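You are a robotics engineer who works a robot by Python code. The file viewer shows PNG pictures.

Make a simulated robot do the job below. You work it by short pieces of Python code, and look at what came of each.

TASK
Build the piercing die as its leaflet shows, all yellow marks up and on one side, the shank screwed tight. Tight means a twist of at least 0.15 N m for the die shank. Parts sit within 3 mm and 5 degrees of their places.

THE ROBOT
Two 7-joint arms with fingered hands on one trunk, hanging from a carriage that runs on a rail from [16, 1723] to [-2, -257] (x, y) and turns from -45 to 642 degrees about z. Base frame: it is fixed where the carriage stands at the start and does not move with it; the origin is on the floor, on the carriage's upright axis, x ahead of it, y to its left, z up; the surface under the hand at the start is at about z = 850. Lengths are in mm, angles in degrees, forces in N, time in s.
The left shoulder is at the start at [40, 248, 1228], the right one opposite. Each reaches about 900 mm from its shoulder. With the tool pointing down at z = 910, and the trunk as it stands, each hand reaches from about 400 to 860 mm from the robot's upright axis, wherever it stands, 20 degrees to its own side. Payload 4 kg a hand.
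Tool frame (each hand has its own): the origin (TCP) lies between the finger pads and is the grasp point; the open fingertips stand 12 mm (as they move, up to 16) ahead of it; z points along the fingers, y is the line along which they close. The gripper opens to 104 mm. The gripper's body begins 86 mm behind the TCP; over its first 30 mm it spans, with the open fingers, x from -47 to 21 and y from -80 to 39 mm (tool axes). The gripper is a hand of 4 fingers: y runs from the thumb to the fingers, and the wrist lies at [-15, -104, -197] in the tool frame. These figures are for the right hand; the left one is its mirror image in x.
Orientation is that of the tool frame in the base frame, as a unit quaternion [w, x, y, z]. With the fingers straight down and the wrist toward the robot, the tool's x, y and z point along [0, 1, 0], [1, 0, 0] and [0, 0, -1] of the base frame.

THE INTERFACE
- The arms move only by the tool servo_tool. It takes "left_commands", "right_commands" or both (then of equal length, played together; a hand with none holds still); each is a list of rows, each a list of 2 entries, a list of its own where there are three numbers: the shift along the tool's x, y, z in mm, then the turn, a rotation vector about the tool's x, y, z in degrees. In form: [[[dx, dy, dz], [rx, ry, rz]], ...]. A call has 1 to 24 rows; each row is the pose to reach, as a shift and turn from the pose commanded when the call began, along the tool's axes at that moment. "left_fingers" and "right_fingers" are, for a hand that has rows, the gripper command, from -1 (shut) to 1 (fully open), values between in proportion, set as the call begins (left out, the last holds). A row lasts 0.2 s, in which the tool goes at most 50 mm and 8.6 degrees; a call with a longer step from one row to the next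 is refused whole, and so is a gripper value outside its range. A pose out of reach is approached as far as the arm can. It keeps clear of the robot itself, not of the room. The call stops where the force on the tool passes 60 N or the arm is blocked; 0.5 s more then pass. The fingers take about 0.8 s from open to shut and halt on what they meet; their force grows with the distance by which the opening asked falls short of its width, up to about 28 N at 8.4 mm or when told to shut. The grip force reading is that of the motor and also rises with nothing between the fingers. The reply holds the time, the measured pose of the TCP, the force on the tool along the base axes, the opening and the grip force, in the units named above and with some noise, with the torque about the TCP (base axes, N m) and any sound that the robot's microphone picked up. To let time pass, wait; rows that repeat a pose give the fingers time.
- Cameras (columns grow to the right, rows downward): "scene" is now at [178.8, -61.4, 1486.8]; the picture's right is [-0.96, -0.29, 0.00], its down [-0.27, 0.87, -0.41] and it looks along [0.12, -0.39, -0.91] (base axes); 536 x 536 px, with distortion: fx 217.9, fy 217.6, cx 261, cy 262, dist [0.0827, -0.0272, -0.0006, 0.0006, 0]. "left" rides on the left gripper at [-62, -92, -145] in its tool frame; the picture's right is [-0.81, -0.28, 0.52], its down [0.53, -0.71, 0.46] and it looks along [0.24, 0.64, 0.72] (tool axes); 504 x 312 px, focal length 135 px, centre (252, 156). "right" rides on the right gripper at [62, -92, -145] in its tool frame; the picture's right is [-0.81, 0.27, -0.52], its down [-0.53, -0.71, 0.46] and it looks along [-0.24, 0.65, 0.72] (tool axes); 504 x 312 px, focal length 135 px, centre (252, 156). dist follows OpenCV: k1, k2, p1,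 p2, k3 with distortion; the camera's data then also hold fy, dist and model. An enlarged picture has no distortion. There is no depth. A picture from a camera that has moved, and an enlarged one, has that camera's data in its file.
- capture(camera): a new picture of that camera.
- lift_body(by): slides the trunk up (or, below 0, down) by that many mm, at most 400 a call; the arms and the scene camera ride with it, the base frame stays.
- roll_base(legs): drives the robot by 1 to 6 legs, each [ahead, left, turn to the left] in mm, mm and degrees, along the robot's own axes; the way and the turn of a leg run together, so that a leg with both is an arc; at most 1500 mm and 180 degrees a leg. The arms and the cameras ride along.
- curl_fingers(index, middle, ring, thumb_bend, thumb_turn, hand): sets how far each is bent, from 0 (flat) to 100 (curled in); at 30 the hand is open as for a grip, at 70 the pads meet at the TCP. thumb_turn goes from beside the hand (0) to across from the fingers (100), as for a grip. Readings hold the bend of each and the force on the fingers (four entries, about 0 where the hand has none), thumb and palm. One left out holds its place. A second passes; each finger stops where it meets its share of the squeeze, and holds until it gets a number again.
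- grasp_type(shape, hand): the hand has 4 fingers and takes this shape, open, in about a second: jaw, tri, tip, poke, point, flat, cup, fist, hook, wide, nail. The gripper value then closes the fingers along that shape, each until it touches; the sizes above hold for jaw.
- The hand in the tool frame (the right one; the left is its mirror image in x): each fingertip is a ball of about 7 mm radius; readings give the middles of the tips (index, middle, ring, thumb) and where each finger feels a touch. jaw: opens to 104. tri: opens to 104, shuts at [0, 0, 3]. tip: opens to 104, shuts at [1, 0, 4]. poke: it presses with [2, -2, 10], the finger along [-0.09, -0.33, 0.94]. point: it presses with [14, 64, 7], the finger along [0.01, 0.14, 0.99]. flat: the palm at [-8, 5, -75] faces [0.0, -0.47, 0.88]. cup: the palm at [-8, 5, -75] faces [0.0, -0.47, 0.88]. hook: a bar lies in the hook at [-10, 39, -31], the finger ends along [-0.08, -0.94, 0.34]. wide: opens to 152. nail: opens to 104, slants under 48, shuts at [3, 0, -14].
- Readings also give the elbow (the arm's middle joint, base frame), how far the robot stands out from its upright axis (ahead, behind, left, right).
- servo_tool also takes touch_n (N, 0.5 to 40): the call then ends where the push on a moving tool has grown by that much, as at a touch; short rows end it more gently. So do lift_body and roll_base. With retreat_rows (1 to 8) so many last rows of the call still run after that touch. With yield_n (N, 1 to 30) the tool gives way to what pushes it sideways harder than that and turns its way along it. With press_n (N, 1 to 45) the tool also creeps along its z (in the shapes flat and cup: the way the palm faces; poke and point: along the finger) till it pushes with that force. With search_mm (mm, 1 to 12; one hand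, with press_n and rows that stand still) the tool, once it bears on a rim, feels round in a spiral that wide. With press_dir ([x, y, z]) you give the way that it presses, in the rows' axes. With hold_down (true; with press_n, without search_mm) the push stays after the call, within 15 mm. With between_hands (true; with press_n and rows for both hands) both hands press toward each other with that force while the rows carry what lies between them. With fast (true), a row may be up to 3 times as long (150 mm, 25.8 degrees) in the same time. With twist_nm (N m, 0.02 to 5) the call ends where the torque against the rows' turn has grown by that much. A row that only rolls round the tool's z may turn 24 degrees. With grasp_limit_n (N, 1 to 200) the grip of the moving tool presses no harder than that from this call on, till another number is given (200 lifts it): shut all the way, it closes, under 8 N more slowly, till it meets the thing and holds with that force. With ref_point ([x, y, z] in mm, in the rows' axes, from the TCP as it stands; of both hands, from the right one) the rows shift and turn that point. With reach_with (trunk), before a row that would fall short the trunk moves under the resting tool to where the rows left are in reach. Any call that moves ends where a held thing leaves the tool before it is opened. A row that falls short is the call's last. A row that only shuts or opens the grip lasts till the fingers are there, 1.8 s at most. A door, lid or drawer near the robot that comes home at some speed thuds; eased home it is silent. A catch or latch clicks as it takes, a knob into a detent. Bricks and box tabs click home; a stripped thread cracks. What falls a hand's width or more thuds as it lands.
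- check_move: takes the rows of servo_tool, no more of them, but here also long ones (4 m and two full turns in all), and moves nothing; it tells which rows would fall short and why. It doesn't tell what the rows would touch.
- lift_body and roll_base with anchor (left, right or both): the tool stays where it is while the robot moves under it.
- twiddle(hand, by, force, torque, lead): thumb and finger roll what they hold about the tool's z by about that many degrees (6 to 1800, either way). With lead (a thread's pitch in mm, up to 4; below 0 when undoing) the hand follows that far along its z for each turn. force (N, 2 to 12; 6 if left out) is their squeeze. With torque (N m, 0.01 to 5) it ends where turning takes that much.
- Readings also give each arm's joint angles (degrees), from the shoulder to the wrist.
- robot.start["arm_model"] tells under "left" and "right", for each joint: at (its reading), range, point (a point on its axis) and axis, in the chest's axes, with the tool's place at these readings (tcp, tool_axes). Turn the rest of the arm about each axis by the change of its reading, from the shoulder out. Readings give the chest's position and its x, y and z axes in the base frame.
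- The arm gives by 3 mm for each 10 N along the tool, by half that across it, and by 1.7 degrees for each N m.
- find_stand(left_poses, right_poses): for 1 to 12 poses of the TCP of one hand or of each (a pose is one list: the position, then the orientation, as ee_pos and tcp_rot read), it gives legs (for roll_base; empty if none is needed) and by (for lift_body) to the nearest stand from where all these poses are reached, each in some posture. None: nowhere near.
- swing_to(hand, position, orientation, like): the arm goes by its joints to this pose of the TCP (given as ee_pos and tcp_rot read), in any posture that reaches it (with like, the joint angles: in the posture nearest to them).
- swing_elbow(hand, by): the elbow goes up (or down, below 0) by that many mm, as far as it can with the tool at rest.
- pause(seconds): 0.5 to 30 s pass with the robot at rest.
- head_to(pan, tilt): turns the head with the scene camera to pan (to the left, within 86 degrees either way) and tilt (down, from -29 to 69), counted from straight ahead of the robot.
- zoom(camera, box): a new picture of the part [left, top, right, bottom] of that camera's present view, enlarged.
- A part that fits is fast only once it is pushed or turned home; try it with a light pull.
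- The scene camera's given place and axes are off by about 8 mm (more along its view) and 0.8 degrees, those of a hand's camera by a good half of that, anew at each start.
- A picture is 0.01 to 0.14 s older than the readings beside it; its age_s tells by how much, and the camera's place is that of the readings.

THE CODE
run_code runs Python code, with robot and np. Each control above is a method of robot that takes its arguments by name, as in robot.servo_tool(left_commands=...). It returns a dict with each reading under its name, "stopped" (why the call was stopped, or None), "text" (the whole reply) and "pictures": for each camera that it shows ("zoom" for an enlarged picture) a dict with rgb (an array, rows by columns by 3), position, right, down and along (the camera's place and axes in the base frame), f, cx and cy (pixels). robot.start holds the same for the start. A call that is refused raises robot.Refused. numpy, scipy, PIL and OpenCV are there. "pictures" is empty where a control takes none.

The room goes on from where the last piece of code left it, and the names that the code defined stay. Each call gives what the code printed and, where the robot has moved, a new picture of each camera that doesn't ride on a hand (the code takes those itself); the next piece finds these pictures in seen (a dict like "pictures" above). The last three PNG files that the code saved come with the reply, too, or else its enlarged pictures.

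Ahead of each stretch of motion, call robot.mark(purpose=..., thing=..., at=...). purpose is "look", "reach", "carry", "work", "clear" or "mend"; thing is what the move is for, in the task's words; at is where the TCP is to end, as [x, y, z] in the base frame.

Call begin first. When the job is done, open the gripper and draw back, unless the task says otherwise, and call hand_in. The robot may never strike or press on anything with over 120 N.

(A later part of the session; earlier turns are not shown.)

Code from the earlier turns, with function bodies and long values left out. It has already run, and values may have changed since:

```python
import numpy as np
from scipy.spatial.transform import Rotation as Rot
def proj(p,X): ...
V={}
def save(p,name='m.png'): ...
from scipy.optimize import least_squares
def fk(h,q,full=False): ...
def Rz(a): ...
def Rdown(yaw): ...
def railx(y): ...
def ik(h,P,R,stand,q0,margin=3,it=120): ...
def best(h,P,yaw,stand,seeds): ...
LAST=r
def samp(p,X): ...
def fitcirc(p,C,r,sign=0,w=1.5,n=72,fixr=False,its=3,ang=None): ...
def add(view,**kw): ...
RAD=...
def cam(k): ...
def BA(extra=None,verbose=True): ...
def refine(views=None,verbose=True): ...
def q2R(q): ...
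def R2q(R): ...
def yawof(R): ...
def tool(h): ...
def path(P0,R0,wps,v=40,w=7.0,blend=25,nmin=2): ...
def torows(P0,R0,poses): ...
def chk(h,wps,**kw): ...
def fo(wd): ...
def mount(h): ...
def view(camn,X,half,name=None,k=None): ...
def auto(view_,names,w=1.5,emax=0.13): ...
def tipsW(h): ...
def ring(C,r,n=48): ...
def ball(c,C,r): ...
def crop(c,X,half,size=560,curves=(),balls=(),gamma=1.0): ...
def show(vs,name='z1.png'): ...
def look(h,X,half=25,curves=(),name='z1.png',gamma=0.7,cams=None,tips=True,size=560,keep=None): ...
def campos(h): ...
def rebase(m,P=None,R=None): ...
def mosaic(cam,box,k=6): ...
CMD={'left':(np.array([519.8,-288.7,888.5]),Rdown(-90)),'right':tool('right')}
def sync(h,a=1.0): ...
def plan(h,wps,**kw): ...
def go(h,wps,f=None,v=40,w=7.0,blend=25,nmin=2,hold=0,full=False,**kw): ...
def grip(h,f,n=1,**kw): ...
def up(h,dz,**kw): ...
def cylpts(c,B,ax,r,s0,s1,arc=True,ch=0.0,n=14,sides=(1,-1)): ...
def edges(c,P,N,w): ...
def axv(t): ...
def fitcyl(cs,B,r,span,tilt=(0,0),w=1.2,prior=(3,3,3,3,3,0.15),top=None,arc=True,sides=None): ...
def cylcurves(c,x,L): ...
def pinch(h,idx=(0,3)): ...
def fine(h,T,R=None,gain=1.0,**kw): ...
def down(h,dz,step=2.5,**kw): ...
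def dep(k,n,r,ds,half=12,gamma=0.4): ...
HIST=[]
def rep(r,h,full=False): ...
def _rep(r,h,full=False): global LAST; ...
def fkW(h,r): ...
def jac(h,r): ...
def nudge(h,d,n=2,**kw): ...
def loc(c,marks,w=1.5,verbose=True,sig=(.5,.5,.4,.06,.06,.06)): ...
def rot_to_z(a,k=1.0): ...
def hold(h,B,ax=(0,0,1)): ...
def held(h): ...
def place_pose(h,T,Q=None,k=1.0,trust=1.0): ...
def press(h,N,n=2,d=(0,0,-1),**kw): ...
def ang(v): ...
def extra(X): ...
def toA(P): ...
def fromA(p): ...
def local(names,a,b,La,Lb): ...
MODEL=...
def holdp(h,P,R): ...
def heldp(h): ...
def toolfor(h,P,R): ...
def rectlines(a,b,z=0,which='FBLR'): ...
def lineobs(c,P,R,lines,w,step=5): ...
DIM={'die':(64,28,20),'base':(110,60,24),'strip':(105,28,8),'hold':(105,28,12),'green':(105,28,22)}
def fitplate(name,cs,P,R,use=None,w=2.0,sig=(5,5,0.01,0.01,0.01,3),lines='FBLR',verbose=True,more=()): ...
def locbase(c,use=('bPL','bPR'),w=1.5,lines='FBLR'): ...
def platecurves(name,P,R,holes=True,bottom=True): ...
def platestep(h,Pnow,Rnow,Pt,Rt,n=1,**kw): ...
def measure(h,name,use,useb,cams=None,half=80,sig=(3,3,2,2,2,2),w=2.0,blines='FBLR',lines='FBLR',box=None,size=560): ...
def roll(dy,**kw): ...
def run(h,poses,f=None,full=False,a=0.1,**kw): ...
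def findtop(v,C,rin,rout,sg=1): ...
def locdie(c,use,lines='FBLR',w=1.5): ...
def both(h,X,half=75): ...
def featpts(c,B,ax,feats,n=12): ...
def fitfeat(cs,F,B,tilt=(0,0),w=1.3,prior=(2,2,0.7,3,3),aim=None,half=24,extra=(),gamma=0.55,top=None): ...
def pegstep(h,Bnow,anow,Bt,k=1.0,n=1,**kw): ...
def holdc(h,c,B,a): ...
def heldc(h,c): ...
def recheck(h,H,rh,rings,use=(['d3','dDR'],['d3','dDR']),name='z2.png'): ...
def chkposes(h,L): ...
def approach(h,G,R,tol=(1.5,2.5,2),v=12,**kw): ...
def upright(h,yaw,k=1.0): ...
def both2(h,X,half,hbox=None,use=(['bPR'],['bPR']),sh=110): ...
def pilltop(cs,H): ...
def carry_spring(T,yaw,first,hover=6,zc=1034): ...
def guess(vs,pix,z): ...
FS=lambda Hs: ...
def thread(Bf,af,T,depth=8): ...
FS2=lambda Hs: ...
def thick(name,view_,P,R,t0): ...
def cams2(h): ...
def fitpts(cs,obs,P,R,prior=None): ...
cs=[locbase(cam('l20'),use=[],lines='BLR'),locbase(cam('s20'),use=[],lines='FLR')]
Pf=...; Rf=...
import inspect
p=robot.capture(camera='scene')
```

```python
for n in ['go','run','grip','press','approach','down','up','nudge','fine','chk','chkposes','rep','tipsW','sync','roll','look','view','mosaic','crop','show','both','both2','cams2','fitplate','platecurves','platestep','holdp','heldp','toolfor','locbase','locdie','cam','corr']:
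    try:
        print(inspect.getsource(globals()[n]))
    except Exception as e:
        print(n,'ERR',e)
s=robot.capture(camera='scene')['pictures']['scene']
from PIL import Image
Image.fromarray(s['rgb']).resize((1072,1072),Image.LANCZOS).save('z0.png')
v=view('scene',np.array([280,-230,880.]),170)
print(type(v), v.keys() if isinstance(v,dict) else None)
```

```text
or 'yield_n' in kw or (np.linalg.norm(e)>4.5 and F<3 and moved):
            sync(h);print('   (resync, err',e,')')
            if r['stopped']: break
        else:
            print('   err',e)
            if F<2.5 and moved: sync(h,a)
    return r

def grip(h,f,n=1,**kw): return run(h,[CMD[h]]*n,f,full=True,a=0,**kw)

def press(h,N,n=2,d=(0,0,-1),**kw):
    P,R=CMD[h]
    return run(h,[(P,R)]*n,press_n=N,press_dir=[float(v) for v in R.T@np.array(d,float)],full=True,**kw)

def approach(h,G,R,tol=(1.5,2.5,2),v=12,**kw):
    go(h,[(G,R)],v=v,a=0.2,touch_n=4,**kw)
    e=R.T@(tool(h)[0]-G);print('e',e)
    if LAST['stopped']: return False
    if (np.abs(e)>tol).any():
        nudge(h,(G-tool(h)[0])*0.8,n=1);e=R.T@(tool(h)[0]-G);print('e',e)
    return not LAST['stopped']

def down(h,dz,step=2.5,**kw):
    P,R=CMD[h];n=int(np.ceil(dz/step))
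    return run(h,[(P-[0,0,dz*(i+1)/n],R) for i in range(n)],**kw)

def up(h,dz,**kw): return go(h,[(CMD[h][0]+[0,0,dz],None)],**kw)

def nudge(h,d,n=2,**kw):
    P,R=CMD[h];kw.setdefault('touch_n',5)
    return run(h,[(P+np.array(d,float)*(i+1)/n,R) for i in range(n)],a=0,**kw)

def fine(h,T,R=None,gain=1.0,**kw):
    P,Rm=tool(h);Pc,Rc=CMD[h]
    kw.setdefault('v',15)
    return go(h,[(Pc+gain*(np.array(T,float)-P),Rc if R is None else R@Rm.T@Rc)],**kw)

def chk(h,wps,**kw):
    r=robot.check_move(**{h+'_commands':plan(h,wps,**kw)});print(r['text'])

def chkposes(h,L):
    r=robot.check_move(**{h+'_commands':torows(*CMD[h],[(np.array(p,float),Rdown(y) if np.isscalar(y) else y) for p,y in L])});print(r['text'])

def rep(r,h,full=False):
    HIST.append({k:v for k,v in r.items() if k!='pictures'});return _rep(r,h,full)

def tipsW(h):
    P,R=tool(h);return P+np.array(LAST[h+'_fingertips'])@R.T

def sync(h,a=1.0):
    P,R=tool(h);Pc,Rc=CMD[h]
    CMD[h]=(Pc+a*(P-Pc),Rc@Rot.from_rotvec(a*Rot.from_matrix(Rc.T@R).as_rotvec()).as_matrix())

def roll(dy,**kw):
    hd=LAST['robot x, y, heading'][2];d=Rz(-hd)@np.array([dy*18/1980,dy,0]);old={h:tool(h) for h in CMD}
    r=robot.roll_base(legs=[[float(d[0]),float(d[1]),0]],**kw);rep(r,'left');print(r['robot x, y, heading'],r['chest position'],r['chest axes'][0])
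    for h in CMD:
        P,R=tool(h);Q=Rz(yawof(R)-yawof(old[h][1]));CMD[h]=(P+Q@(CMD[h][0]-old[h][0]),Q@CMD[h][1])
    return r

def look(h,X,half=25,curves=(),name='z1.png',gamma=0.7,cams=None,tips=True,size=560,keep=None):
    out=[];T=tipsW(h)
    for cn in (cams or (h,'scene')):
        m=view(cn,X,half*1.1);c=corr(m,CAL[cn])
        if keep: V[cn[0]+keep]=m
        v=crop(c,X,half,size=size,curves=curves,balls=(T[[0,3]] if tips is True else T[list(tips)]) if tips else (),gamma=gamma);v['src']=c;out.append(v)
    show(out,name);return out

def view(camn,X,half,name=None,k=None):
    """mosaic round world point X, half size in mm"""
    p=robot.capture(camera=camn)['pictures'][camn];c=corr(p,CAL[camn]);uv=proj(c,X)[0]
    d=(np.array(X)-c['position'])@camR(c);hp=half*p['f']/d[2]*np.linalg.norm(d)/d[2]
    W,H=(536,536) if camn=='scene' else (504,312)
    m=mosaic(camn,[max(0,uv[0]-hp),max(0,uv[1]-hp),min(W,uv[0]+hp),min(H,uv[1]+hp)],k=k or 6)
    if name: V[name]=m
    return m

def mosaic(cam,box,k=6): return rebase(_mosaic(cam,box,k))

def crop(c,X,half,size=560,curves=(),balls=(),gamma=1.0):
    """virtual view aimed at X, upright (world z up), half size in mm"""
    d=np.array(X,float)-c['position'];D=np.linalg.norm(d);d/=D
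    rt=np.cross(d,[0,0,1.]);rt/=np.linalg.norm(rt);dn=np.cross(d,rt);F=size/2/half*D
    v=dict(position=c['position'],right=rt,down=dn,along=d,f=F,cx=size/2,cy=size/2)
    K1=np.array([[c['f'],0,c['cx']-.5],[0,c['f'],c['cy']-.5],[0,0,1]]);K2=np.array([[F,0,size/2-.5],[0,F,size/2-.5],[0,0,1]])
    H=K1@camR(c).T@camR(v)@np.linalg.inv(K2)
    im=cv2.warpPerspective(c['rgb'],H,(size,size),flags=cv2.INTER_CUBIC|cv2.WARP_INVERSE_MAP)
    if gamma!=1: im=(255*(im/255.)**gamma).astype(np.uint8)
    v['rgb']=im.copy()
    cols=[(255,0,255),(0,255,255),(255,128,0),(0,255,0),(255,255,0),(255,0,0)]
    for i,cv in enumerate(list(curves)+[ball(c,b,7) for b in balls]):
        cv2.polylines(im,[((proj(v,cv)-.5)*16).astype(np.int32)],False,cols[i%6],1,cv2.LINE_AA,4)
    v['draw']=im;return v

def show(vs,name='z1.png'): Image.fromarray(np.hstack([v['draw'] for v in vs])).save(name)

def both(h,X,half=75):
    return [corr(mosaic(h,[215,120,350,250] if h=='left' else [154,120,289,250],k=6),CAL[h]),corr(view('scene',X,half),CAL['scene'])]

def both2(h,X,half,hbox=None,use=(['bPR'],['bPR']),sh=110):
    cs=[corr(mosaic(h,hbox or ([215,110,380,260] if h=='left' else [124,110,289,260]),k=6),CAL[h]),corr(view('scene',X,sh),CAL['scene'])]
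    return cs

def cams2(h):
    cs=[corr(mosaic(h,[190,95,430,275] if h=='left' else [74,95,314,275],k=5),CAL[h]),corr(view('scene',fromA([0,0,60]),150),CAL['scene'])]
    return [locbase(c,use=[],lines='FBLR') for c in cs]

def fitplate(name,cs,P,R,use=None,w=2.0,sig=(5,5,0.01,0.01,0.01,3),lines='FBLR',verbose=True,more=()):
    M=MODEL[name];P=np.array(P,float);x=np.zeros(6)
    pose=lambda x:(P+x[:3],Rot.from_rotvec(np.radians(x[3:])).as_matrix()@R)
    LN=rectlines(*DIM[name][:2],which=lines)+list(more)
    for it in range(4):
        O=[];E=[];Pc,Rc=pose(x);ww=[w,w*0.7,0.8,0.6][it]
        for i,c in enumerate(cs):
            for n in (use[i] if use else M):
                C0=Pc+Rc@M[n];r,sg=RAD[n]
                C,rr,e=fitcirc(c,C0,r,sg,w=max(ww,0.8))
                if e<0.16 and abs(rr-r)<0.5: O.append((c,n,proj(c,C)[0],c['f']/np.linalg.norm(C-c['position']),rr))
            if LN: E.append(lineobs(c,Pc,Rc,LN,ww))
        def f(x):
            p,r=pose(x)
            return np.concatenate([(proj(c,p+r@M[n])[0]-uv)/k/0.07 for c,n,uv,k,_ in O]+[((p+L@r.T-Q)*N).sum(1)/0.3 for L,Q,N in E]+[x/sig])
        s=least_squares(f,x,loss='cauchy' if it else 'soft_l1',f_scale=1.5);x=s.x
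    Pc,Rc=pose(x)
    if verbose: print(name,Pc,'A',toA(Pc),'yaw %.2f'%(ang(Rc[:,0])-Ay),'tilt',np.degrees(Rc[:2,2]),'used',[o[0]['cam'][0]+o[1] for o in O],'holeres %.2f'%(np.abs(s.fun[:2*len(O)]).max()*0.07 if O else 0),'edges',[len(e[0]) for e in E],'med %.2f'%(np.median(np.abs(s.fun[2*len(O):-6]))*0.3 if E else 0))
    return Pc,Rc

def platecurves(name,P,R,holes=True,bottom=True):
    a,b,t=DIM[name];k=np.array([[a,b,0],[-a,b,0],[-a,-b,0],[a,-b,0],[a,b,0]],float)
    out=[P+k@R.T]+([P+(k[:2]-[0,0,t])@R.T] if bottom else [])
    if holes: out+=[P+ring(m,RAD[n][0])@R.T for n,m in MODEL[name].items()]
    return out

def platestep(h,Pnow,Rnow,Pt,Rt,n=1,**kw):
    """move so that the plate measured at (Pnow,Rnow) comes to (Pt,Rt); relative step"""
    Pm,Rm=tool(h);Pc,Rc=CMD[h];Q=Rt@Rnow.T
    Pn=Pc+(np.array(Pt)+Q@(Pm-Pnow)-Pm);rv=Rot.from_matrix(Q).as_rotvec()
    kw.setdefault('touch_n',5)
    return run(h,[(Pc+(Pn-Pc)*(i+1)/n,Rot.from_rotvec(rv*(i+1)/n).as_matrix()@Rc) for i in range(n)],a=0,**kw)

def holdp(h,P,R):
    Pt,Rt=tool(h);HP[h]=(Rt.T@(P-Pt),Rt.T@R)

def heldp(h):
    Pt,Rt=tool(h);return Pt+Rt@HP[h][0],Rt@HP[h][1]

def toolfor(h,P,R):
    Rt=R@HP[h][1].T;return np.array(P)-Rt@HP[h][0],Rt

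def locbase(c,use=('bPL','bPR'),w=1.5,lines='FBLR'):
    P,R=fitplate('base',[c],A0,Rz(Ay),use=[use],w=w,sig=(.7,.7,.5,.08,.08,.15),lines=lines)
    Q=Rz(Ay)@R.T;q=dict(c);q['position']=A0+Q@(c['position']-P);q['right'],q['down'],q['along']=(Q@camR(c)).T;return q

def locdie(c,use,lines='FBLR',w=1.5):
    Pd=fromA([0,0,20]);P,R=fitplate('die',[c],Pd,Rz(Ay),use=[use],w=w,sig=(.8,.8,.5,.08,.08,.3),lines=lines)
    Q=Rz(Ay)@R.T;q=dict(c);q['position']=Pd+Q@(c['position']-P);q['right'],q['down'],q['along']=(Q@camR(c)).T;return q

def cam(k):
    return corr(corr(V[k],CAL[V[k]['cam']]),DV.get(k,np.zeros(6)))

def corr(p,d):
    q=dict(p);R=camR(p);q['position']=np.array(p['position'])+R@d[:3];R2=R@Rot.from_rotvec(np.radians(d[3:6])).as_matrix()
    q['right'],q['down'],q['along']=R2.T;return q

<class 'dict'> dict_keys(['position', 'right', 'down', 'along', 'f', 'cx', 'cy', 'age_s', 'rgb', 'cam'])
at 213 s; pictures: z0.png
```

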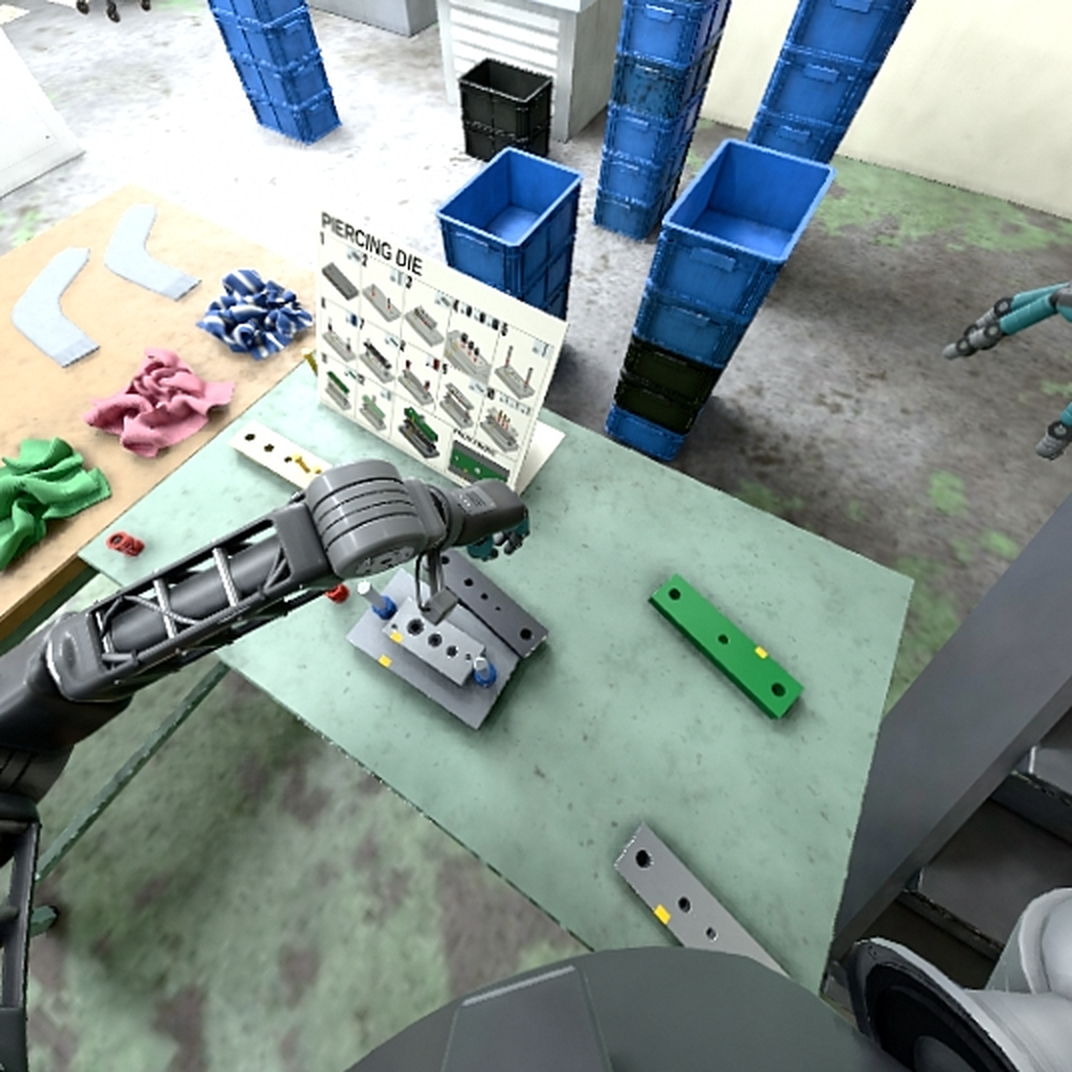

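```python
print(DIM); print(MODEL['strip'],MODEL['hold'],MODEL['green']); print(RAD)
print(Pf,Rf)
o=look('left',np.array([280,-250,875.]),125,curves=platecurves('strip',Pf,Rf),tips=False,size=900,name='z1.png')
```

```text
{'die': (65, 28, 20), 'base': (110, 60, 24), 'strip': (105, 28, 10), 'hold': (105, 28, 12), 'green': (105, 28, 22)}
{'stPL': array([85.,  0.,  0.]), 'st1': array([30., -0.,  0.]), 'st2': array([-3., -0.,  0.]), 'st3': array([-31.,  -0.,   0.]), 'stPR': array([-85.,  -0.,   0.])} {'hPL': array([85., -0.,  0.]), 'h1': array([30.,  0.,  0.]), 'h2': array([-3.,  0.,  0.]), 'h3': array([-31.,   0.,   0.]), 'hPR': array([-85.,  -0.,   0.])} {'gPa': array([-85.,  -0.,   0.]), 'gC': array([0., 0., 0.]), 'gPb': array([85.,  0.,  0.])}
{'bPL': (8.15, 1), 'bPR': (8.15, 1), 'bDL': (4.3, 1), 'bDR': (4.3, 1), 'stPL': (8.3, 1), 'stPR': (8.3, 1), 'st1': (6.4, 1), 'st2': (4.9, 1), 'st3': (3.5, 1), 'gPa': (8.25, 1), 'gPb': (8.25, 1), 'gC': (6.25, 1), 'dDL': (4.25, 1), 'dDR': (4.25, 1), 'd1': (11.1, 1), 'd2': (9.15, 1), 'd3': (7.2, 1), 'hPL': (8.15, 1), 'hPR': (8.15, 1), 'h1': (6.1, 1), 'h2': (4.65, 1), 'h3': (3.25, 1), 'rack8': (6.25, 1), 'rack3': (6.25, 1), 'btnM': (8.85, 0), 'btnL': (10.85, 0), 'btnS': (6.85, 0), 'red1': (13.3, 0), 'red2': (13.3, 0), 'blue1': (13.3, 0), 'blue2': (13.3, 0)}
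[ 279.25 -258.48  877.55] [[ 0.98  0.21  0.  ]
 [-0.2   0.92 -0.33]
 [-0.07  0.32  0.94]]
at 213 s; pictures: z1.png
```

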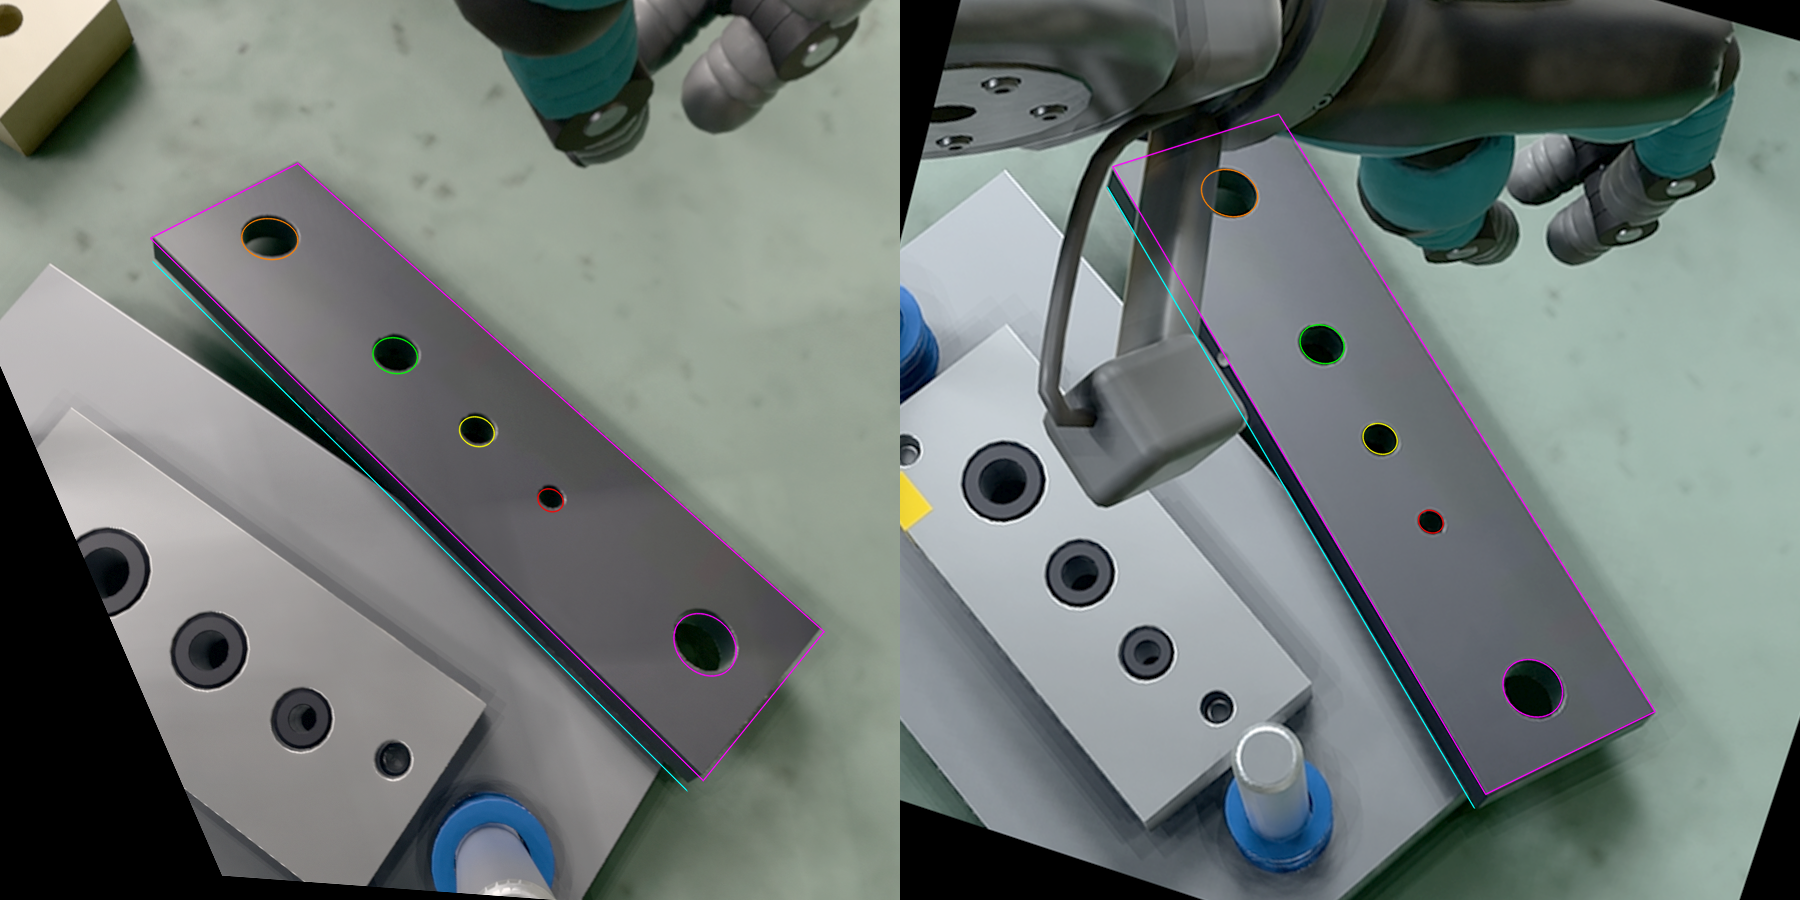

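```python
np.set_printoptions(precision=1,suppress=True,linewidth=200)
def hrow(i,h='left'):
    r=HIST[i]
    print(i,r['time'],r.get(h+'_shape'),r[h+'_ee_pos'],'F',r[h+'_wrist_force'],'T',r[h+'_torque'],'w',r[h+'_gripper_width'],'g',r[h+'_grasp_force'],'ff',r[h+'_finger forces'],'tips',[r[h+'_fingertips'][k] for k in (0,1,3)],r['stopped'])
n=len(HIST)
for i in range(n-7,n): hrow(i)
print(HIST[-2]['text']); print(HIST[-3]['text'])
print('--- die block')
for i,r in enumerate(HIST):
    if 50<r['left_gripper_width']<58 and r['left_grasp_force']>8: hrow(i)
np.set_printoptions(precision=2,suppress=True,linewidth=200)
```

```text
100 200.4 tri [381.4, -171.2, 915.6] F [-0.2, 0.6, -0.4] T [0.01, 0.02, 0.03] w 44.3 g 0.1 ff [0.0, 0.1, 0.1, 0.0, 0.0, 0.0] tips [[-7.6, 28.6, 4.1], [9.0, 29.1, 4.1], [-1.1, -29.8, 3.0]] None
101 201.7 tri [380.1, -172.3, 1010.4] F [0.4, -0.6, 0.3] T [-0.02, 0.0, -0.01] w 44.5 g 0.0 ff [0.1, 0.0, 0.0, 0.1, 0.0, 0.0] tips [[-7.7, 30.0, 3.7], [9.3, 29.2, 2.2], [-1.1, -29.8, 3.0]] None
102 204.2 tri [264.2, -307.9, 884.9] F [1.0, 0.5, 0.1] T [0.02, 0.01, -0.01] w 70.1 g 0.2 ff [0.0, 0.0, 0.1, 0.0, 0.1, 0.0] tips [[-9.0, 41.6, 3.4], [8.6, 41.3, 3.7], [0.0, -42.8, 2.7]] None
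103 207.8 tri [264.0, -308.6, 862.7] F [0.2, 1.7, 8.3] T [0.18, -0.02, 0.01] w 62.3 g 7.7 ff [2.5, 0.0, 0.0, 0.0, 6.3, 0.1] tips [[-9.1, 37.9, 3.3], [9.4, 36.2, 2.8], [-0.2, -38.1, 3.6]] None
104 209.1 tri [264.8, -309.9, 861.6] F [0.5, 0.8, 6.2] T [0.05, -0.01, 0.02] w 44.4 g 28.1 ff [13.7, 14.6, 0.0, 0.1, 31.0, 0.0] tips [[-9.4, 32.0, 4.4], [7.6, 32.6, 3.8], [0.0, -33.3, 3.2]] None
105 210.5 tri [263.2, -308.3, 881.4] F [0.1, -0.6, -9.1] T [0.06, -0.03, 0.03] w 43.7 g 27.9 ff [12.3, 13.9, 0.0, 0.0, 26.4, 0.0] tips [[-9.4, 32.0, 4.4], [7.6, 32.6, 3.8], [-1.1, -33.0, 3.0]] None
106 212.5 tri [270.0, -293.3, 993.2] F [-0.6, -0.9, -0.1] T [0.04, 0.01, 0.01] w 10.8 g 0.0 ff [0.0, 0.1, 0.1, 0.1, 0.1, 0.0] tips [[-9.1, 14.9, 3.5], [9.1, 11.8, 4.3], [-0.5, -12.1, 3.2]] stopped in row 8 (left hand): the held thing left the tool; the commanded pose is now the measured one
time: 210.5
left_ee_pos: [263.2, -308.3, 881.4]
left_tcp_rot: [-0.001, 0.987, -0.161, 0.002]
left_wrist_force: [0.1, -0.6, -9.1]
left_torque: [0.06, -0.03, 0.03]
left_gripper_width: 43.7
left_grasp_force: 27.9
left_shape: tri
left_bend: [51.0, 51.0, 100.0, 55.0, 100.0]
left_finger forces: [12.3, 13.9, 0.0, 0.0, 26.4, 0.0]
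left_fingertips: [[-9.4, 32.0, 4.4], [7.6, 32.6, 3.8], [25.6, -4.9, -64.8], [-1.1, -33.0, 3.0]]
left_touch: [[-9.2, 27.5, 4.0], [7.5, 28.6, 3.5], -, [-1.3, -27.2, 2.9]]
left_joint angles: [53.8, 28.1, -76.0, 108.8, 49.8, -59.7, 14.4]
left_elbow: [471.2, 101.5, 1063.2]
right_ee_pos: [-88.6, -595.4, 1174.4]
right_tcp_rot: [-0.001, 0.927, 0.375, 0.0]
right_wrist_force: [-0.4, -0.2, -0.7]
right_torque: [0.0, 0.01, -0.01]
right_gripper_width: 103.8
right_grasp_force: 0.1
right_shape: jaw
right_bend: [30.0, 30.0, 30.0, 30.0, 97.0]
right_finger forces: [0.0, 0.0, 0.0, 0.0, 0.0, 0.1]
right_fingertips: [[6.4, 58.1, 2.5], [-11.2, 59.1, 3.8], [-27.4, 59.0, -0.2], [0.3, -58.4, 2.5]]
right_joint angles: [48.1, 121.3, -39.3, 118.2, 109.2, -54.7, 8.1]
right_elbow: [-423.2, -285.4, 1348.4]
left joints allow a turn about the tool's z of: [180.0, -90.0]
trunk travel left (down, up): [-354.0, 409.0]
robot x, y, heading: [-2.1, 44.5, -46.0]
stands out: [492.0, 117.0, 443.0, 610.0]
chest position: [-0.2, 45.3, 1232.0]
chest axes: [[0.696, -0.7181, -0.0004], [0.7181, 0.696, 0.0], [0.0003, -0.0003, 1.0]]
head pan, tilt: [-12.1, 64.0]
time: 209.1
left_ee_pos: [264.8, -309.9, 861.6]
left_tcp_rot: [0.0, 0.987, -0.161, 0.003]
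left_wrist_force: [0.5, 0.8, 6.2]
left_mean force: [0.39, 0.59, 5.45]
left_torque: [0.05, -0.01, 0.02]
left_gripper_width: 44.4
left_grasp_force: 28.1
left_shape: tri
left_bend: [51.0, 51.0, 100.0, 55.0, 100.0]
left_finger forces: [13.7, 14.6, 0.0, 0.1, 31.0, 0.0]
left_fingertips: [[-9.4, 32.0, 4.4], [7.6, 32.6, 3.8], [25.6, -4.9, -64.8], [0.0, -33.3, 3.2]]
left_touch: [[-9.0, 27.9, 5.2], [9.4, 27.4, 4.0], -, [-0.8, -29.7, 3.6]]
left_joint angles: [52.5, 27.9, -77.2, 107.0, 48.4, -57.4, 13.8]
left_elbow: [465.2, 100.8, 1054.5]
right_ee_pos: [-88.1, -595.9, 1174.5]
right_tcp_rot: [-0.001, 0.927, 0.375, 0.0]
right_wrist_force: [-0.3, 0.2, -0.5]
right_mean force: [-0.21, -0.1, 0.14]
right_torque: [-0.02, -0.01, 0.02]
right_gripper_width: 103.8
right_grasp_force: 0.1
right_shape: jaw
right_bend: [30.0, 30.0, 30.0, 30.0, 97.0]
right_finger forces: [0.0, 0.1, 0.1, 0.0, 0.1, 0.1]
right_fingertips: [[6.4, 58.1, 2.5], [-11.2, 59.1, 3.8], [-27.4, 59.0, -0.2], [0.3, -58.4, 2.5]]
right_joint angles: [48.1, 121.3, -39.3, 118.2, 109.2, -54.7, 8.1]
right_elbow: [-423.2, -285.4, 1348.4]
left joints allow a turn about the tool's z of: [180.0, -90.0]
trunk travel left (down, up): [-354.0, 409.0]
robot x, y, heading: [-2.1, 44.5, -46.0]
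stands out: [493.0, 116.0, 441.0, 610.0]
chest position: [0.3, 44.8, 1232.0]
chest axes: [[0.696, -0.7181, 0.0003], [0.7181, 0.696, 0.0001], [-0.0003, 0.0002, 1.0]]
head pan, tilt: [-12.1, 64.0]
--- die block
at 213 s; pictures: none, as the robot has not moved
```

```python
np.set_printoptions(precision=1,suppress=True,linewidth=220)
for i,r in enumerate(HIST):
    if 38<r['left_gripper_width']<58 and r['left_grasp_force']>15:
        hrow(i); print('      touch',[l for l in r['text'].split('\n') if 'left_touch' in l])
np.set_printoptions(precision=2,suppress=True,linewidth=200)
print(HIST[106]['text'])
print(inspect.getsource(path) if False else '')
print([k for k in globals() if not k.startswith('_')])
```

```text
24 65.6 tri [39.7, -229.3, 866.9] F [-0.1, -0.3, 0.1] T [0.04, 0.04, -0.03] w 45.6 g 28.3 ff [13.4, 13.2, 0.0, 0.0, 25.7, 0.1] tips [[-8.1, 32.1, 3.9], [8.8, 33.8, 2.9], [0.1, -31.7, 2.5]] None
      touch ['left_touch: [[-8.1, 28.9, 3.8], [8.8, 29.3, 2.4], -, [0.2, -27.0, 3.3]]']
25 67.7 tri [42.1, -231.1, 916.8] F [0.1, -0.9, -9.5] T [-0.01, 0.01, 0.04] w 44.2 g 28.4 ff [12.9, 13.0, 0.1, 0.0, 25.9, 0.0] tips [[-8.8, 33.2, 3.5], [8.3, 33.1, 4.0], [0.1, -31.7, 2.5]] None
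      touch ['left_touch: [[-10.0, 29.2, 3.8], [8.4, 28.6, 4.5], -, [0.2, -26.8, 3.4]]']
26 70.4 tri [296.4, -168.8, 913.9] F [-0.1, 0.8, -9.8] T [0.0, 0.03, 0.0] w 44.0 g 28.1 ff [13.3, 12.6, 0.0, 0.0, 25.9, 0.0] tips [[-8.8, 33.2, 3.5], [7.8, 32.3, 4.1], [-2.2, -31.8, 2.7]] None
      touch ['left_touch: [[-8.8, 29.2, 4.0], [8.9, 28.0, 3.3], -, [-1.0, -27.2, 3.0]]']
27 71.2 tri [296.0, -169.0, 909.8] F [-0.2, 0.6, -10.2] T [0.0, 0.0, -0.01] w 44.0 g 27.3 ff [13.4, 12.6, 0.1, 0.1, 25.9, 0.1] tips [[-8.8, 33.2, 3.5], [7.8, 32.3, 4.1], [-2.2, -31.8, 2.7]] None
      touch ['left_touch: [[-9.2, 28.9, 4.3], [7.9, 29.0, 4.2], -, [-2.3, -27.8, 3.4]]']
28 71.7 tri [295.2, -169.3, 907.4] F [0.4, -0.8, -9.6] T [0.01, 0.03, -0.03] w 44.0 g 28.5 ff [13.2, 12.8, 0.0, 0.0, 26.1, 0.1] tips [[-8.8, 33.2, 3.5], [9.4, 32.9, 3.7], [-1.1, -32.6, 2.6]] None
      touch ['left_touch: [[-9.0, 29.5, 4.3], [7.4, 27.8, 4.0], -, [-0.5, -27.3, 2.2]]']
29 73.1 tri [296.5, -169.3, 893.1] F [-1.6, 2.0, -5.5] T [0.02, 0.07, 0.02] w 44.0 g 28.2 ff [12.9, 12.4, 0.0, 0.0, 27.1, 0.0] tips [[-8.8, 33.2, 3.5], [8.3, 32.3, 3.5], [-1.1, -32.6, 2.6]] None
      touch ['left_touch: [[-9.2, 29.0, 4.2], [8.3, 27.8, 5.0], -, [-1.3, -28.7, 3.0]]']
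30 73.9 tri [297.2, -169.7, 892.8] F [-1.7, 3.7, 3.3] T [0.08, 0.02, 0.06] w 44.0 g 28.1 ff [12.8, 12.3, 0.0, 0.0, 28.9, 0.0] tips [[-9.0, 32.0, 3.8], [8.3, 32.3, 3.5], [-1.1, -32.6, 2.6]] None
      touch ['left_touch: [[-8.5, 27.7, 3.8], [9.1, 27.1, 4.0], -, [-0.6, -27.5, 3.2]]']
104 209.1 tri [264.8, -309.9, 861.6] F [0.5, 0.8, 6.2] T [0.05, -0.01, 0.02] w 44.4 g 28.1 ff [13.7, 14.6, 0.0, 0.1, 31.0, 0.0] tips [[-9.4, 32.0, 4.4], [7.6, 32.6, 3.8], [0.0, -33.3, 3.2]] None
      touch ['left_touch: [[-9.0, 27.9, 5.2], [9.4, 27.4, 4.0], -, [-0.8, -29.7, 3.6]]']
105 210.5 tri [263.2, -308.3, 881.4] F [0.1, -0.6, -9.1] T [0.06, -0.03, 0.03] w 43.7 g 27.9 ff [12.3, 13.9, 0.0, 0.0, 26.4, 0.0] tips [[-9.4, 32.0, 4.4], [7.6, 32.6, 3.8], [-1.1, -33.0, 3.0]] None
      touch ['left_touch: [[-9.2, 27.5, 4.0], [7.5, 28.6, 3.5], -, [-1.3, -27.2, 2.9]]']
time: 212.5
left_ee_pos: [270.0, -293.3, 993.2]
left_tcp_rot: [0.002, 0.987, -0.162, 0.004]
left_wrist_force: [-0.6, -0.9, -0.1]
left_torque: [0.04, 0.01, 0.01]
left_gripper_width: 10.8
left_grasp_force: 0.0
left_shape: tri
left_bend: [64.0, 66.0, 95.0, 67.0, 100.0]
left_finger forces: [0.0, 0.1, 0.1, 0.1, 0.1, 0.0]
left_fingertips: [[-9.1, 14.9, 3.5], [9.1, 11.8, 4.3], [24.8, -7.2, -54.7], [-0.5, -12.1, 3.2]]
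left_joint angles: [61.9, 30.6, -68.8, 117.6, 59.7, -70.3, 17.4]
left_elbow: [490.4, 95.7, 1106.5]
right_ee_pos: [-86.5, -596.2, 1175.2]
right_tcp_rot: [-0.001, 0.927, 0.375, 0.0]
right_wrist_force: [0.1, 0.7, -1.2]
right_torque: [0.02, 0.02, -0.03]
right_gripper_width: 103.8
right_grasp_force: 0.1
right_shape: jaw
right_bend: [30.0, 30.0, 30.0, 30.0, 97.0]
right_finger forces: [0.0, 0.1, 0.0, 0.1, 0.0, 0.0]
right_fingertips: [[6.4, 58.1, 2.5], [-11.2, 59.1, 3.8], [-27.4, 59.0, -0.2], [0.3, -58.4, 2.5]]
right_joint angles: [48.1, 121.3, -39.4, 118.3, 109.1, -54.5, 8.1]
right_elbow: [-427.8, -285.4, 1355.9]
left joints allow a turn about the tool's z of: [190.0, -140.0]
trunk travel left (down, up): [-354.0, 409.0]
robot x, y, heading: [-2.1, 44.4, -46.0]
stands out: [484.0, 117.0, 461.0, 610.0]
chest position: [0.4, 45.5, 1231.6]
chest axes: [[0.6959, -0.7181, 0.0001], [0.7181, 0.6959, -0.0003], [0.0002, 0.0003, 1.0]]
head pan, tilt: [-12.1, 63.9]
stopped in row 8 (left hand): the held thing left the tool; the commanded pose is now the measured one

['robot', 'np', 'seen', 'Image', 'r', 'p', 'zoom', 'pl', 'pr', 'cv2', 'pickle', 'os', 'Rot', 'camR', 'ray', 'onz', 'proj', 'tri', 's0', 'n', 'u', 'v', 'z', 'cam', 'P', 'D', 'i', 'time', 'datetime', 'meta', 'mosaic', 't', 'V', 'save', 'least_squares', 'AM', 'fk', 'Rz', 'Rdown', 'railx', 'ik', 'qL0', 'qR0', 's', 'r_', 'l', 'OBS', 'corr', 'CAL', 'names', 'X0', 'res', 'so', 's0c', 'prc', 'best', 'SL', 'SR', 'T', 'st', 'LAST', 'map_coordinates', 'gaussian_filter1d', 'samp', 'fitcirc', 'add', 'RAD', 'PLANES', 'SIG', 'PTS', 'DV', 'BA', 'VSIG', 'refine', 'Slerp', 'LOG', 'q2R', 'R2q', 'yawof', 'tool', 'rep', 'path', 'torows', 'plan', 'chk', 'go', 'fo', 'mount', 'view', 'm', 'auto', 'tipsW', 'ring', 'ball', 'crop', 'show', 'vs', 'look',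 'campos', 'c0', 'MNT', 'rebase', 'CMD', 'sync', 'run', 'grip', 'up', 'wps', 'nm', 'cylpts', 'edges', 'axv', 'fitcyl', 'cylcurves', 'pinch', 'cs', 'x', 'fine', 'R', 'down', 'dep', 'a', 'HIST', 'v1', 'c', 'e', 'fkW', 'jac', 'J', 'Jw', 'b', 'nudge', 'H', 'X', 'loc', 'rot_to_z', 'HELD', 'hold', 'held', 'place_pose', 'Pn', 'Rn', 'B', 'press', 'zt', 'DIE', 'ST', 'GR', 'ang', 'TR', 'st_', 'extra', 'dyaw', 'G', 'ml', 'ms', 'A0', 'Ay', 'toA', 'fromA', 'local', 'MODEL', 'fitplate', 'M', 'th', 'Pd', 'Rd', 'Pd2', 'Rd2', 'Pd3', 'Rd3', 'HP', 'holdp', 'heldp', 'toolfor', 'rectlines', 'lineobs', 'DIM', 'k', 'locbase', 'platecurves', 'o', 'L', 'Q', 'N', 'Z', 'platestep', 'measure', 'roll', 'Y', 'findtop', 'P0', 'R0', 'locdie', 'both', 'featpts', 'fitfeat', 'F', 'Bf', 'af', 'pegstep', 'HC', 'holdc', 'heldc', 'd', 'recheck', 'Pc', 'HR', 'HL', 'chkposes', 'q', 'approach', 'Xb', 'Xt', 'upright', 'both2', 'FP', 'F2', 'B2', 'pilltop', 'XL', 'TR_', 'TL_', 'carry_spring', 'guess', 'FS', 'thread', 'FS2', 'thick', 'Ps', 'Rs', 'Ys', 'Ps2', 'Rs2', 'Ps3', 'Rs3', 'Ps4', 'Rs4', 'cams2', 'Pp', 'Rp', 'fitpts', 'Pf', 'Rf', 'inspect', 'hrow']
at 213 s; pictures: none, as the robot has not moved
```

```python
np.set_printoptions(precision=1,suppress=True,linewidth=200)
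stand=(45.3,-46.0,1231.6)
def armW(h,q,stand=stand):
    y,hd,z=stand;P,R,pts,axs=fk(h,q,True);return pts@Rz(hd).T+[railx(y),y,z]
def Rhor(psi):
    z=np.array([np.cos(np.radians(psi)),np.sin(np.radians(psi)),0]);x=np.array([0,0,-1.]);return np.c_[x,np.cross(z,x),z]
def follow(h,q,poses,stand=stand,every=3):
    for i,(P,R) in enumerate(poses):
        q,e=ik(h,P,R,stand,q,margin=3)
        if i%every==0 or i==len(poses)-1 or e>1:
            a=armW(h,q,stand);print('  ',i,P,q,'e %.1f'%e,'elbow',a[3],'wrist',a[5])
    return q
Rg=Rf@np.diag([1,-1,-1.]);G=Pf+Rf@[0.7,0,-5+3.3]
print(G)
qL=follow('left',LAST['left_joint angles'],path(*CMD['left'],[(G+Rf[:,2]*25,Rg),(G,Rg)]))
for psi,X in [(-150,(220,-340,1080)),(-130,(220,-340,1080)),(-110,(220,-340,1080))]:
    print('psi',psi)
    X=np.array(X,float)
    follow('left',qL,path(G,Rg,[(G+[0,-15,50],Rg),(X,Rhor(psi))]),every=4)
    XR=X+[0,0,72]
    q=follow('right',LAST['right_joint angles'],path(*CMD['right'],[(XR+[0,0,60],Rdown(psi)),(XR,Rdown(psi))]),every=8)
    q=follow('right',q,[(XR,Rdown(psi+a)) for a in range(10,181,10)],every=3)
```

```text
144.    68.5  113.8  113.4 -112.   159.2] e 49.3 elbow [-130.  -417.9 1424.4] wrist [ 203.9 -305.5 1404.7]
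   14 [ 209.  -349.1 1210.2] [ -46.7  144.    71.3  112.8  116.7 -112.   167.5] e 72.0 elbow [-124.2 -423.3 1416.1] wrist [ 208.4 -306.  1406.3]
   15 [ 219.7 -340.3 1191.8] [ -50.1  144.    72.2  111.4  116.4 -112.   169. ] e 81.0 elbow [-117.  -430.7 1403.8] wrist [ 216.7 -316.4 1394.4]
   16 [ 220. -340. 1163.] [ -54.5  144.    73.   111.5  113.5 -112.   169. ] e 78.8 elbow [-108.4 -439.4 1386.8] wrist [ 223.9 -322.  1370.1]
   17 [ 220. -340. 1152.] [ -56.2  144.    73.4  111.5  112.3 -112.   169. ] e 78.2 elbow [-105.1 -442.7 1379.8] wrist [ 226.5 -324.  1360.5]
   0 [ 220. -340. 1152.] [ -58.3  144.    76.8  116.6  107.7 -112.   169. ] e 68.2 elbow [-101.8 -445.6 1372.9] wrist [ 215.3 -292.2 1352.7]
   1 [ 220. -340. 1152.] [ -58.4  144.    77.8  117.9  102.6 -112.   158.9] e 60.2 elbow [-101.6 -445.7 1372.8] wrist [ 211.2 -283.5 1354. ]
   2 [ 220. -340. 1152.] [ -59.6  144.    79.7  119.6   97.5 -112.   150.6] e 50.3 elbow [ -99.9 -447.2 1368.9] wrist [ 206.1 -272.2 1353.4]
   3 [ 220. -340. 1152.] [ -61.4  144.    82.2  121.2   92.5 -112.   142.3] e 38.9 elbow [ -97.2 -449.8 1362.2] wrist [ 201.2 -261.8 1352.3]
   4 [ 220. -340. 1152.] [ -63.   144.    84.6  122.7   88.2 -112.   134.2] e 26.5 elbow [ -95.  -451.9 1356.4] wrist [ 195.5 -251.6 1353.1]
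   5 [ 220. -340. 1152.] [ -63.   144.    84.8  124.1   84.8 -108.8  126. ] e 13.7 elbow [ -95.  -451.9 1356.5] wrist [ 190.9 -245.1 1350.6]
   6 [ 220. -340. 1152.] [ -63.   144.    85.1  125.2   82.  -105.6  117.9] e 0.1 elbow [ -95.  -451.8 1356.6] wrist [ 186.9 -239.8 1349.3]
   9 [ 220. -340. 1152.] [-63.  133.1  85.6 131.6  77.  -88.2  88.6] e 0.0 elbow [-153.6 -463.2 1340.3] wrist [ 141.3 -269.7 1349.3]
   12 [ 220. -340. 1152.] [-63.  123.8  84.1 131.7  83.  -69.   54.1] e 0.0 elbow [-203.4 -464.4 1322.2] wrist [ 116.7 -318.4 1349.3]
   15 [ 220. -340. 1152.] [-63.  120.7  81.2 125.4 102.7 -57.6  11.4] e 0.0 elbow [-219.5 -463.4 1314.4] wrist [ 119.7 -373.  1349.3]
   17 [ 220. -340. 1152.] [-63.  122.6  79.1 118.7 119.2 -58.1 -18.3] e 0.0 elbow [-209.3 -464.8 1317.3] wrist [ 137.  -405.2 1349.3]
psi -130
   0 [ 279.9 -262.3  889.9] [ 59.2  26.5 -76.3 106.5  61.1 -78.   20.4] e 0.0 elbow [ 475.7   80.4 1082.3] wrist [ 317.6 -233.9 1108.5]
   4 [ 269.  -285.2  953.9] [ 56.2  30.1 -66.2 110.4  66.9 -71.3  29.6] e 0.0 elbow [ 481.7  104.  1078. ] wrist [ 350.3 -215.4 1150.2]
   8 [ 254.  -302.1  992.7] [ 45.   35.4 -57.4 117.1  64.8 -54.7  44.7] e 0.0 elbow [ 472.6  154.1 1045.7] wrist [ 367.6 -171.1 1133.9]
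   12 [ 238.9 -318.9 1031.5] [ 29.8  34.4 -49.6 123.3  49.1 -39.3  66.7] e 0.0 elbow [434.1 189.9 997.7] wrist [ 345.7 -135.5 1101.8]
   16 [ 223.8 -335.8 1070.3] [  8.   18.3 -40.1 126.9  22.  -32.5  85.3] e 0.0 elbow [313.6 198.6 923.7] wrist [ 286.4 -121.1 1070.6]
   18 [ 220. -340. 1080.] [  2.4  12.  -38.7 127.   15.6 -30.7  87.4] e 0.0 elbow [268.2 195.9 911.6] wrist [ 266.8 -121.8 1064.9]
   0 [ -76.8 -587.2 1176.1] [ 46.2 121.8 -36.9 120.4 106.9 -54.4  14.1] e 0.0 elbow [-421.5 -285.7 1356.9] wrist [-157.4 -519.1 1373.3]
   8 [ 112.7 -429.3 1199. ] [-11.5 144.   35.7 127.3 105.8 -83.  114.3] e 0.0 elbow [-221.9 -335.2 1494.1] wrist [ 116.9 -323.9 1396.3]
   11 [ 185.5 -368.8 1207.8] [ -45.6  144.    72.3  116.3  104.8 -112.   143.6] e 25.3 elbow [-126.8 -420.5 1420.5] wrist [ 198.  -283.5 1405.3]
   12 [ 208.9 -349.2 1209.4] [ -47.8  144.    74.7  115.7  107.3 -112.   150.8] e 54.1 elbow [-122.2 -424.8 1413.7] wrist [ 200.8 -283.  1407.1]
   13 [ 219.8 -340.2 1189.7] [ -52.1  144.    76.6  116.3  106.6 -112.   155.9] e 64.2 elbow [-113.2 -433.8 1397.8] wrist [ 205.7 -283.2 1389.2]
   14 [ 220.  -340.  1162.4] [ -56.7  144.    77.5  117.5  103.7 -112.   158.2] e 61.2 elbow [-104.7 -442.6 1379.9] wrist [ 209.8 -283.4 1363.8]
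   15 [ 220. -340. 1152.] [ -58.4  144.    77.8  117.9  102.6 -112.   158.9] e 60.2 elbow [-101.6 -445.7 1372.8] wrist [ 211.2 -283.5 1354. ]
   0 [ 220. -340. 1152.] [ -59.6  144.    79.7  119.6   97.5 -112.   150.6] e 50.3 elbow [ -99.9 -447.2 1368.9] wrist [ 206.1 -272.2 1353.4]
   1 [ 220. -340. 1152.] [ -61.4  144.    82.2  121.2   92.5 -112.   142.3] e 38.9 elbow [ -97.2 -449.8 1362.2] wrist [ 201.2 -261.8 1352.3]
   2 [ 220. -340. 1152.] [ -63.   144.    84.6  122.7   88.2 -112.   134.2] e 26.5 elbow [ -95.  -451.9 1356.4] wrist [ 195.5 -251.6 1353.1]
   3 [ 220. -340. 1152.] [ -63.   144.    84.8  124.1   84.8 -108.8  126. ] e 13.7 elbow [ -95.  -451.9 1356.5] wrist [ 190.9 -245.1 1350.6]
   6 [ 220. -340. 1152.] [-63.  136.8  85.6 130.1  77.6 -94.6  98.8] e 0.0 elbow [-133.6 -460.5 1346.4] wrist [ 154.7 -257.1 1349.3]
   9 [ 220. -340. 1152.] [-63.  126.4  84.8 132.4  79.5 -75.1  66.4] e 0.0 elbow [-189.7 -464.8 1327.7] wrist [ 122.  -300.8 1349.3]
   12 [ 220. -340. 1152.] [-63.  120.9  82.3 128.1  94.8 -59.9  26.4] e 0.0 elbow [-218.6 -463.3 1315.4] wrist [ 115.5 -355.1 1349.3]
   15 [ 220. -340. 1152.] [-63.  122.6  79.1 118.7 119.2 -58.1 -18.3] e 0.0 elbow [-209.3 -464.8 1317.3] wrist [ 137.  -405.2 1349.3]
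   17 [ 220. -340. 1152.] [-63.  127.   76.9 111.2 133.  -64.4 -44.5] e 0.0 elbow [-185.7 -466.2 1324.9] wrist [ 164.4 -429.7 1349.3]
psi -110
   0 [ 279.9 -262.2  889.7] [ 59.2  26.5 -76.3 106.5  61.1 -78.   20.4] e 0.0 elbow [ 475.7   80.5 1082.2] wrist [ 317.6 -233.9 1108.3]
   4 [ 270.3 -283.8  950.6] [ 56.3  30.7 -67.3 112.6  62.7 -71.3  32.3] e 0.0 elbow [ 482.8  106.8 1078.5] wrist [ 340.5 -208.2 1149.1]
   8 [ 256.9 -298.8  985.1] [ 44.8  36.4 -59.6 121.5  52.4 -56.2  52.7] e 0.0 elbow [ 473.5  159.4 1046.1] wrist [ 344.5 -157.  1134.2]
   12 [ 243.5 -313.8 1019.6] [ 27.6  34.  -51.3 128.6  27.8 -46.3  77.9] e 0.0 elbow [426.1 194.5 990.2] wrist [ 313.1 -119.3 1105.4]
   16 [ 230.1 -328.8 1054.1] [  5.7  17.6 -44.2 131.1  -4.1 -41.5  95.9] e 0.0 elbow [299.8 204.6 919.5] wrist [ 250.3 -107.2 1077. ]
   20 [ 220. -340. 1080.] [-11.4  -2.1 -43.  128.4 -29.1 -32.3 105.6] e 0.0 elbow [154.3 196.1 910.1] wrist [ 189.3 -119.  1064.9]
   0 [ -75.1 -585.8 1176.3] [ 46.2 121.8 -36.7 120.6 106.9 -54.4  14.2] e 0.0 elbow [-421.4 -286.1 1356.8] wrist [-156.  -518.  1373.5]
   8 [ 150.5 -397.9 1203.6] [-21.2 144.   48.7 125.1 104.1 -88.1 116.2] e 0.0 elbow [-191.3 -360.9 1481.6] wrist [ 145.3 -292.5 1400.9]
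   10 [ 207.1 -350.7 1209. ] [ -51.2  144.    80.   118.1   98.1 -112.   134.8] e 27.4 elbow [-115.6 -430.9 1403.1] wrist [ 194.4 -262.6 1406.7]
   11 [ 219.8 -340.2 1189.4] [ -55.4  144.    81.6  119.2   96.8 -112.   139.4] e 41.2 elbow [-107.6 -439.1 1387.3] wrist [ 197.5 -261.9 1388.3]
   12 [ 220.  -340.  1162.3] [ -59.7  144.    82.   120.7   93.8 -112.   141.6] e 39.5 elbow [ -99.9 -447.  1369.3] wrist [ 200.3 -261.8 1362.3]
   13 [ 220. -340. 1152.] [ -61.4  144.    82.2  121.2   92.5 -112.   142.3] e 38.9 elbow [ -97.2 -449.8 1362.2] wrist [ 201.2 -261.8 1352.3]
   0 [ 220. -340. 1152.] [ -63.   144.    84.6  122.7   88.2 -112.   134.2] e 26.5 elbow [ -95.  -451.9 1356.4] wrist [ 195.5 -251.6 1353.1]
   1 [ 220. -340. 1152.] [ -63.   144.    84.8  124.1   84.8 -108.8  126. ] e 13.7 elbow [ -95.  -451.9 1356.5] wrist [ 190.9 -245.1 1350.6]
   3 [ 220. -340. 1152.] [ -63.   140.5   85.5  127.9   79.4 -100.4  108.5] e 0.0 elbow [-113.7 -456.6 1351.9] wrist [ 170.1 -247.  1349.3]
   6 [ 220. -340. 1152.] [-63.  129.5  85.3 132.4  77.5 -81.6  77.9] e 0.0 elbow [-172.7 -464.5 1333.9] wrist [ 130.3 -284.4 1349.3]
   9 [ 220. -340. 1152.] [-63.  121.9  83.2 130.2  88.1 -63.8  40.7] e 0.0 elbow [-213.2 -463.8 1318. ] wrist [ 114.5 -336.7 1349.3]
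   12 [ 220. -340. 1152.] [-62.9 121.3  80.1 122.2 111.1 -57.   -3.7] e 0.0 elbow [-216.4 -463.8 1315.4] wrist [ 126.9 -389.9 1349.3]
   15 [ 220. -340. 1152.] [-63.  127.   76.9 111.2 133.  -64.4 -44.5] e 0.0 elbow [-185.7 -466.2 1324.9] wrist [ 164.4 -429.7 1349.3]
   17 [ 220. -340. 1152.] [-63.  133.   74.9 103.6 142.2 -74.1 -66.3] e 0.0 elbow [-153.5 -465.1 1334.7] wrist [ 198.4 -443.3 1349.3]
at 213 s; pictures: none, as the robot has not moved
```

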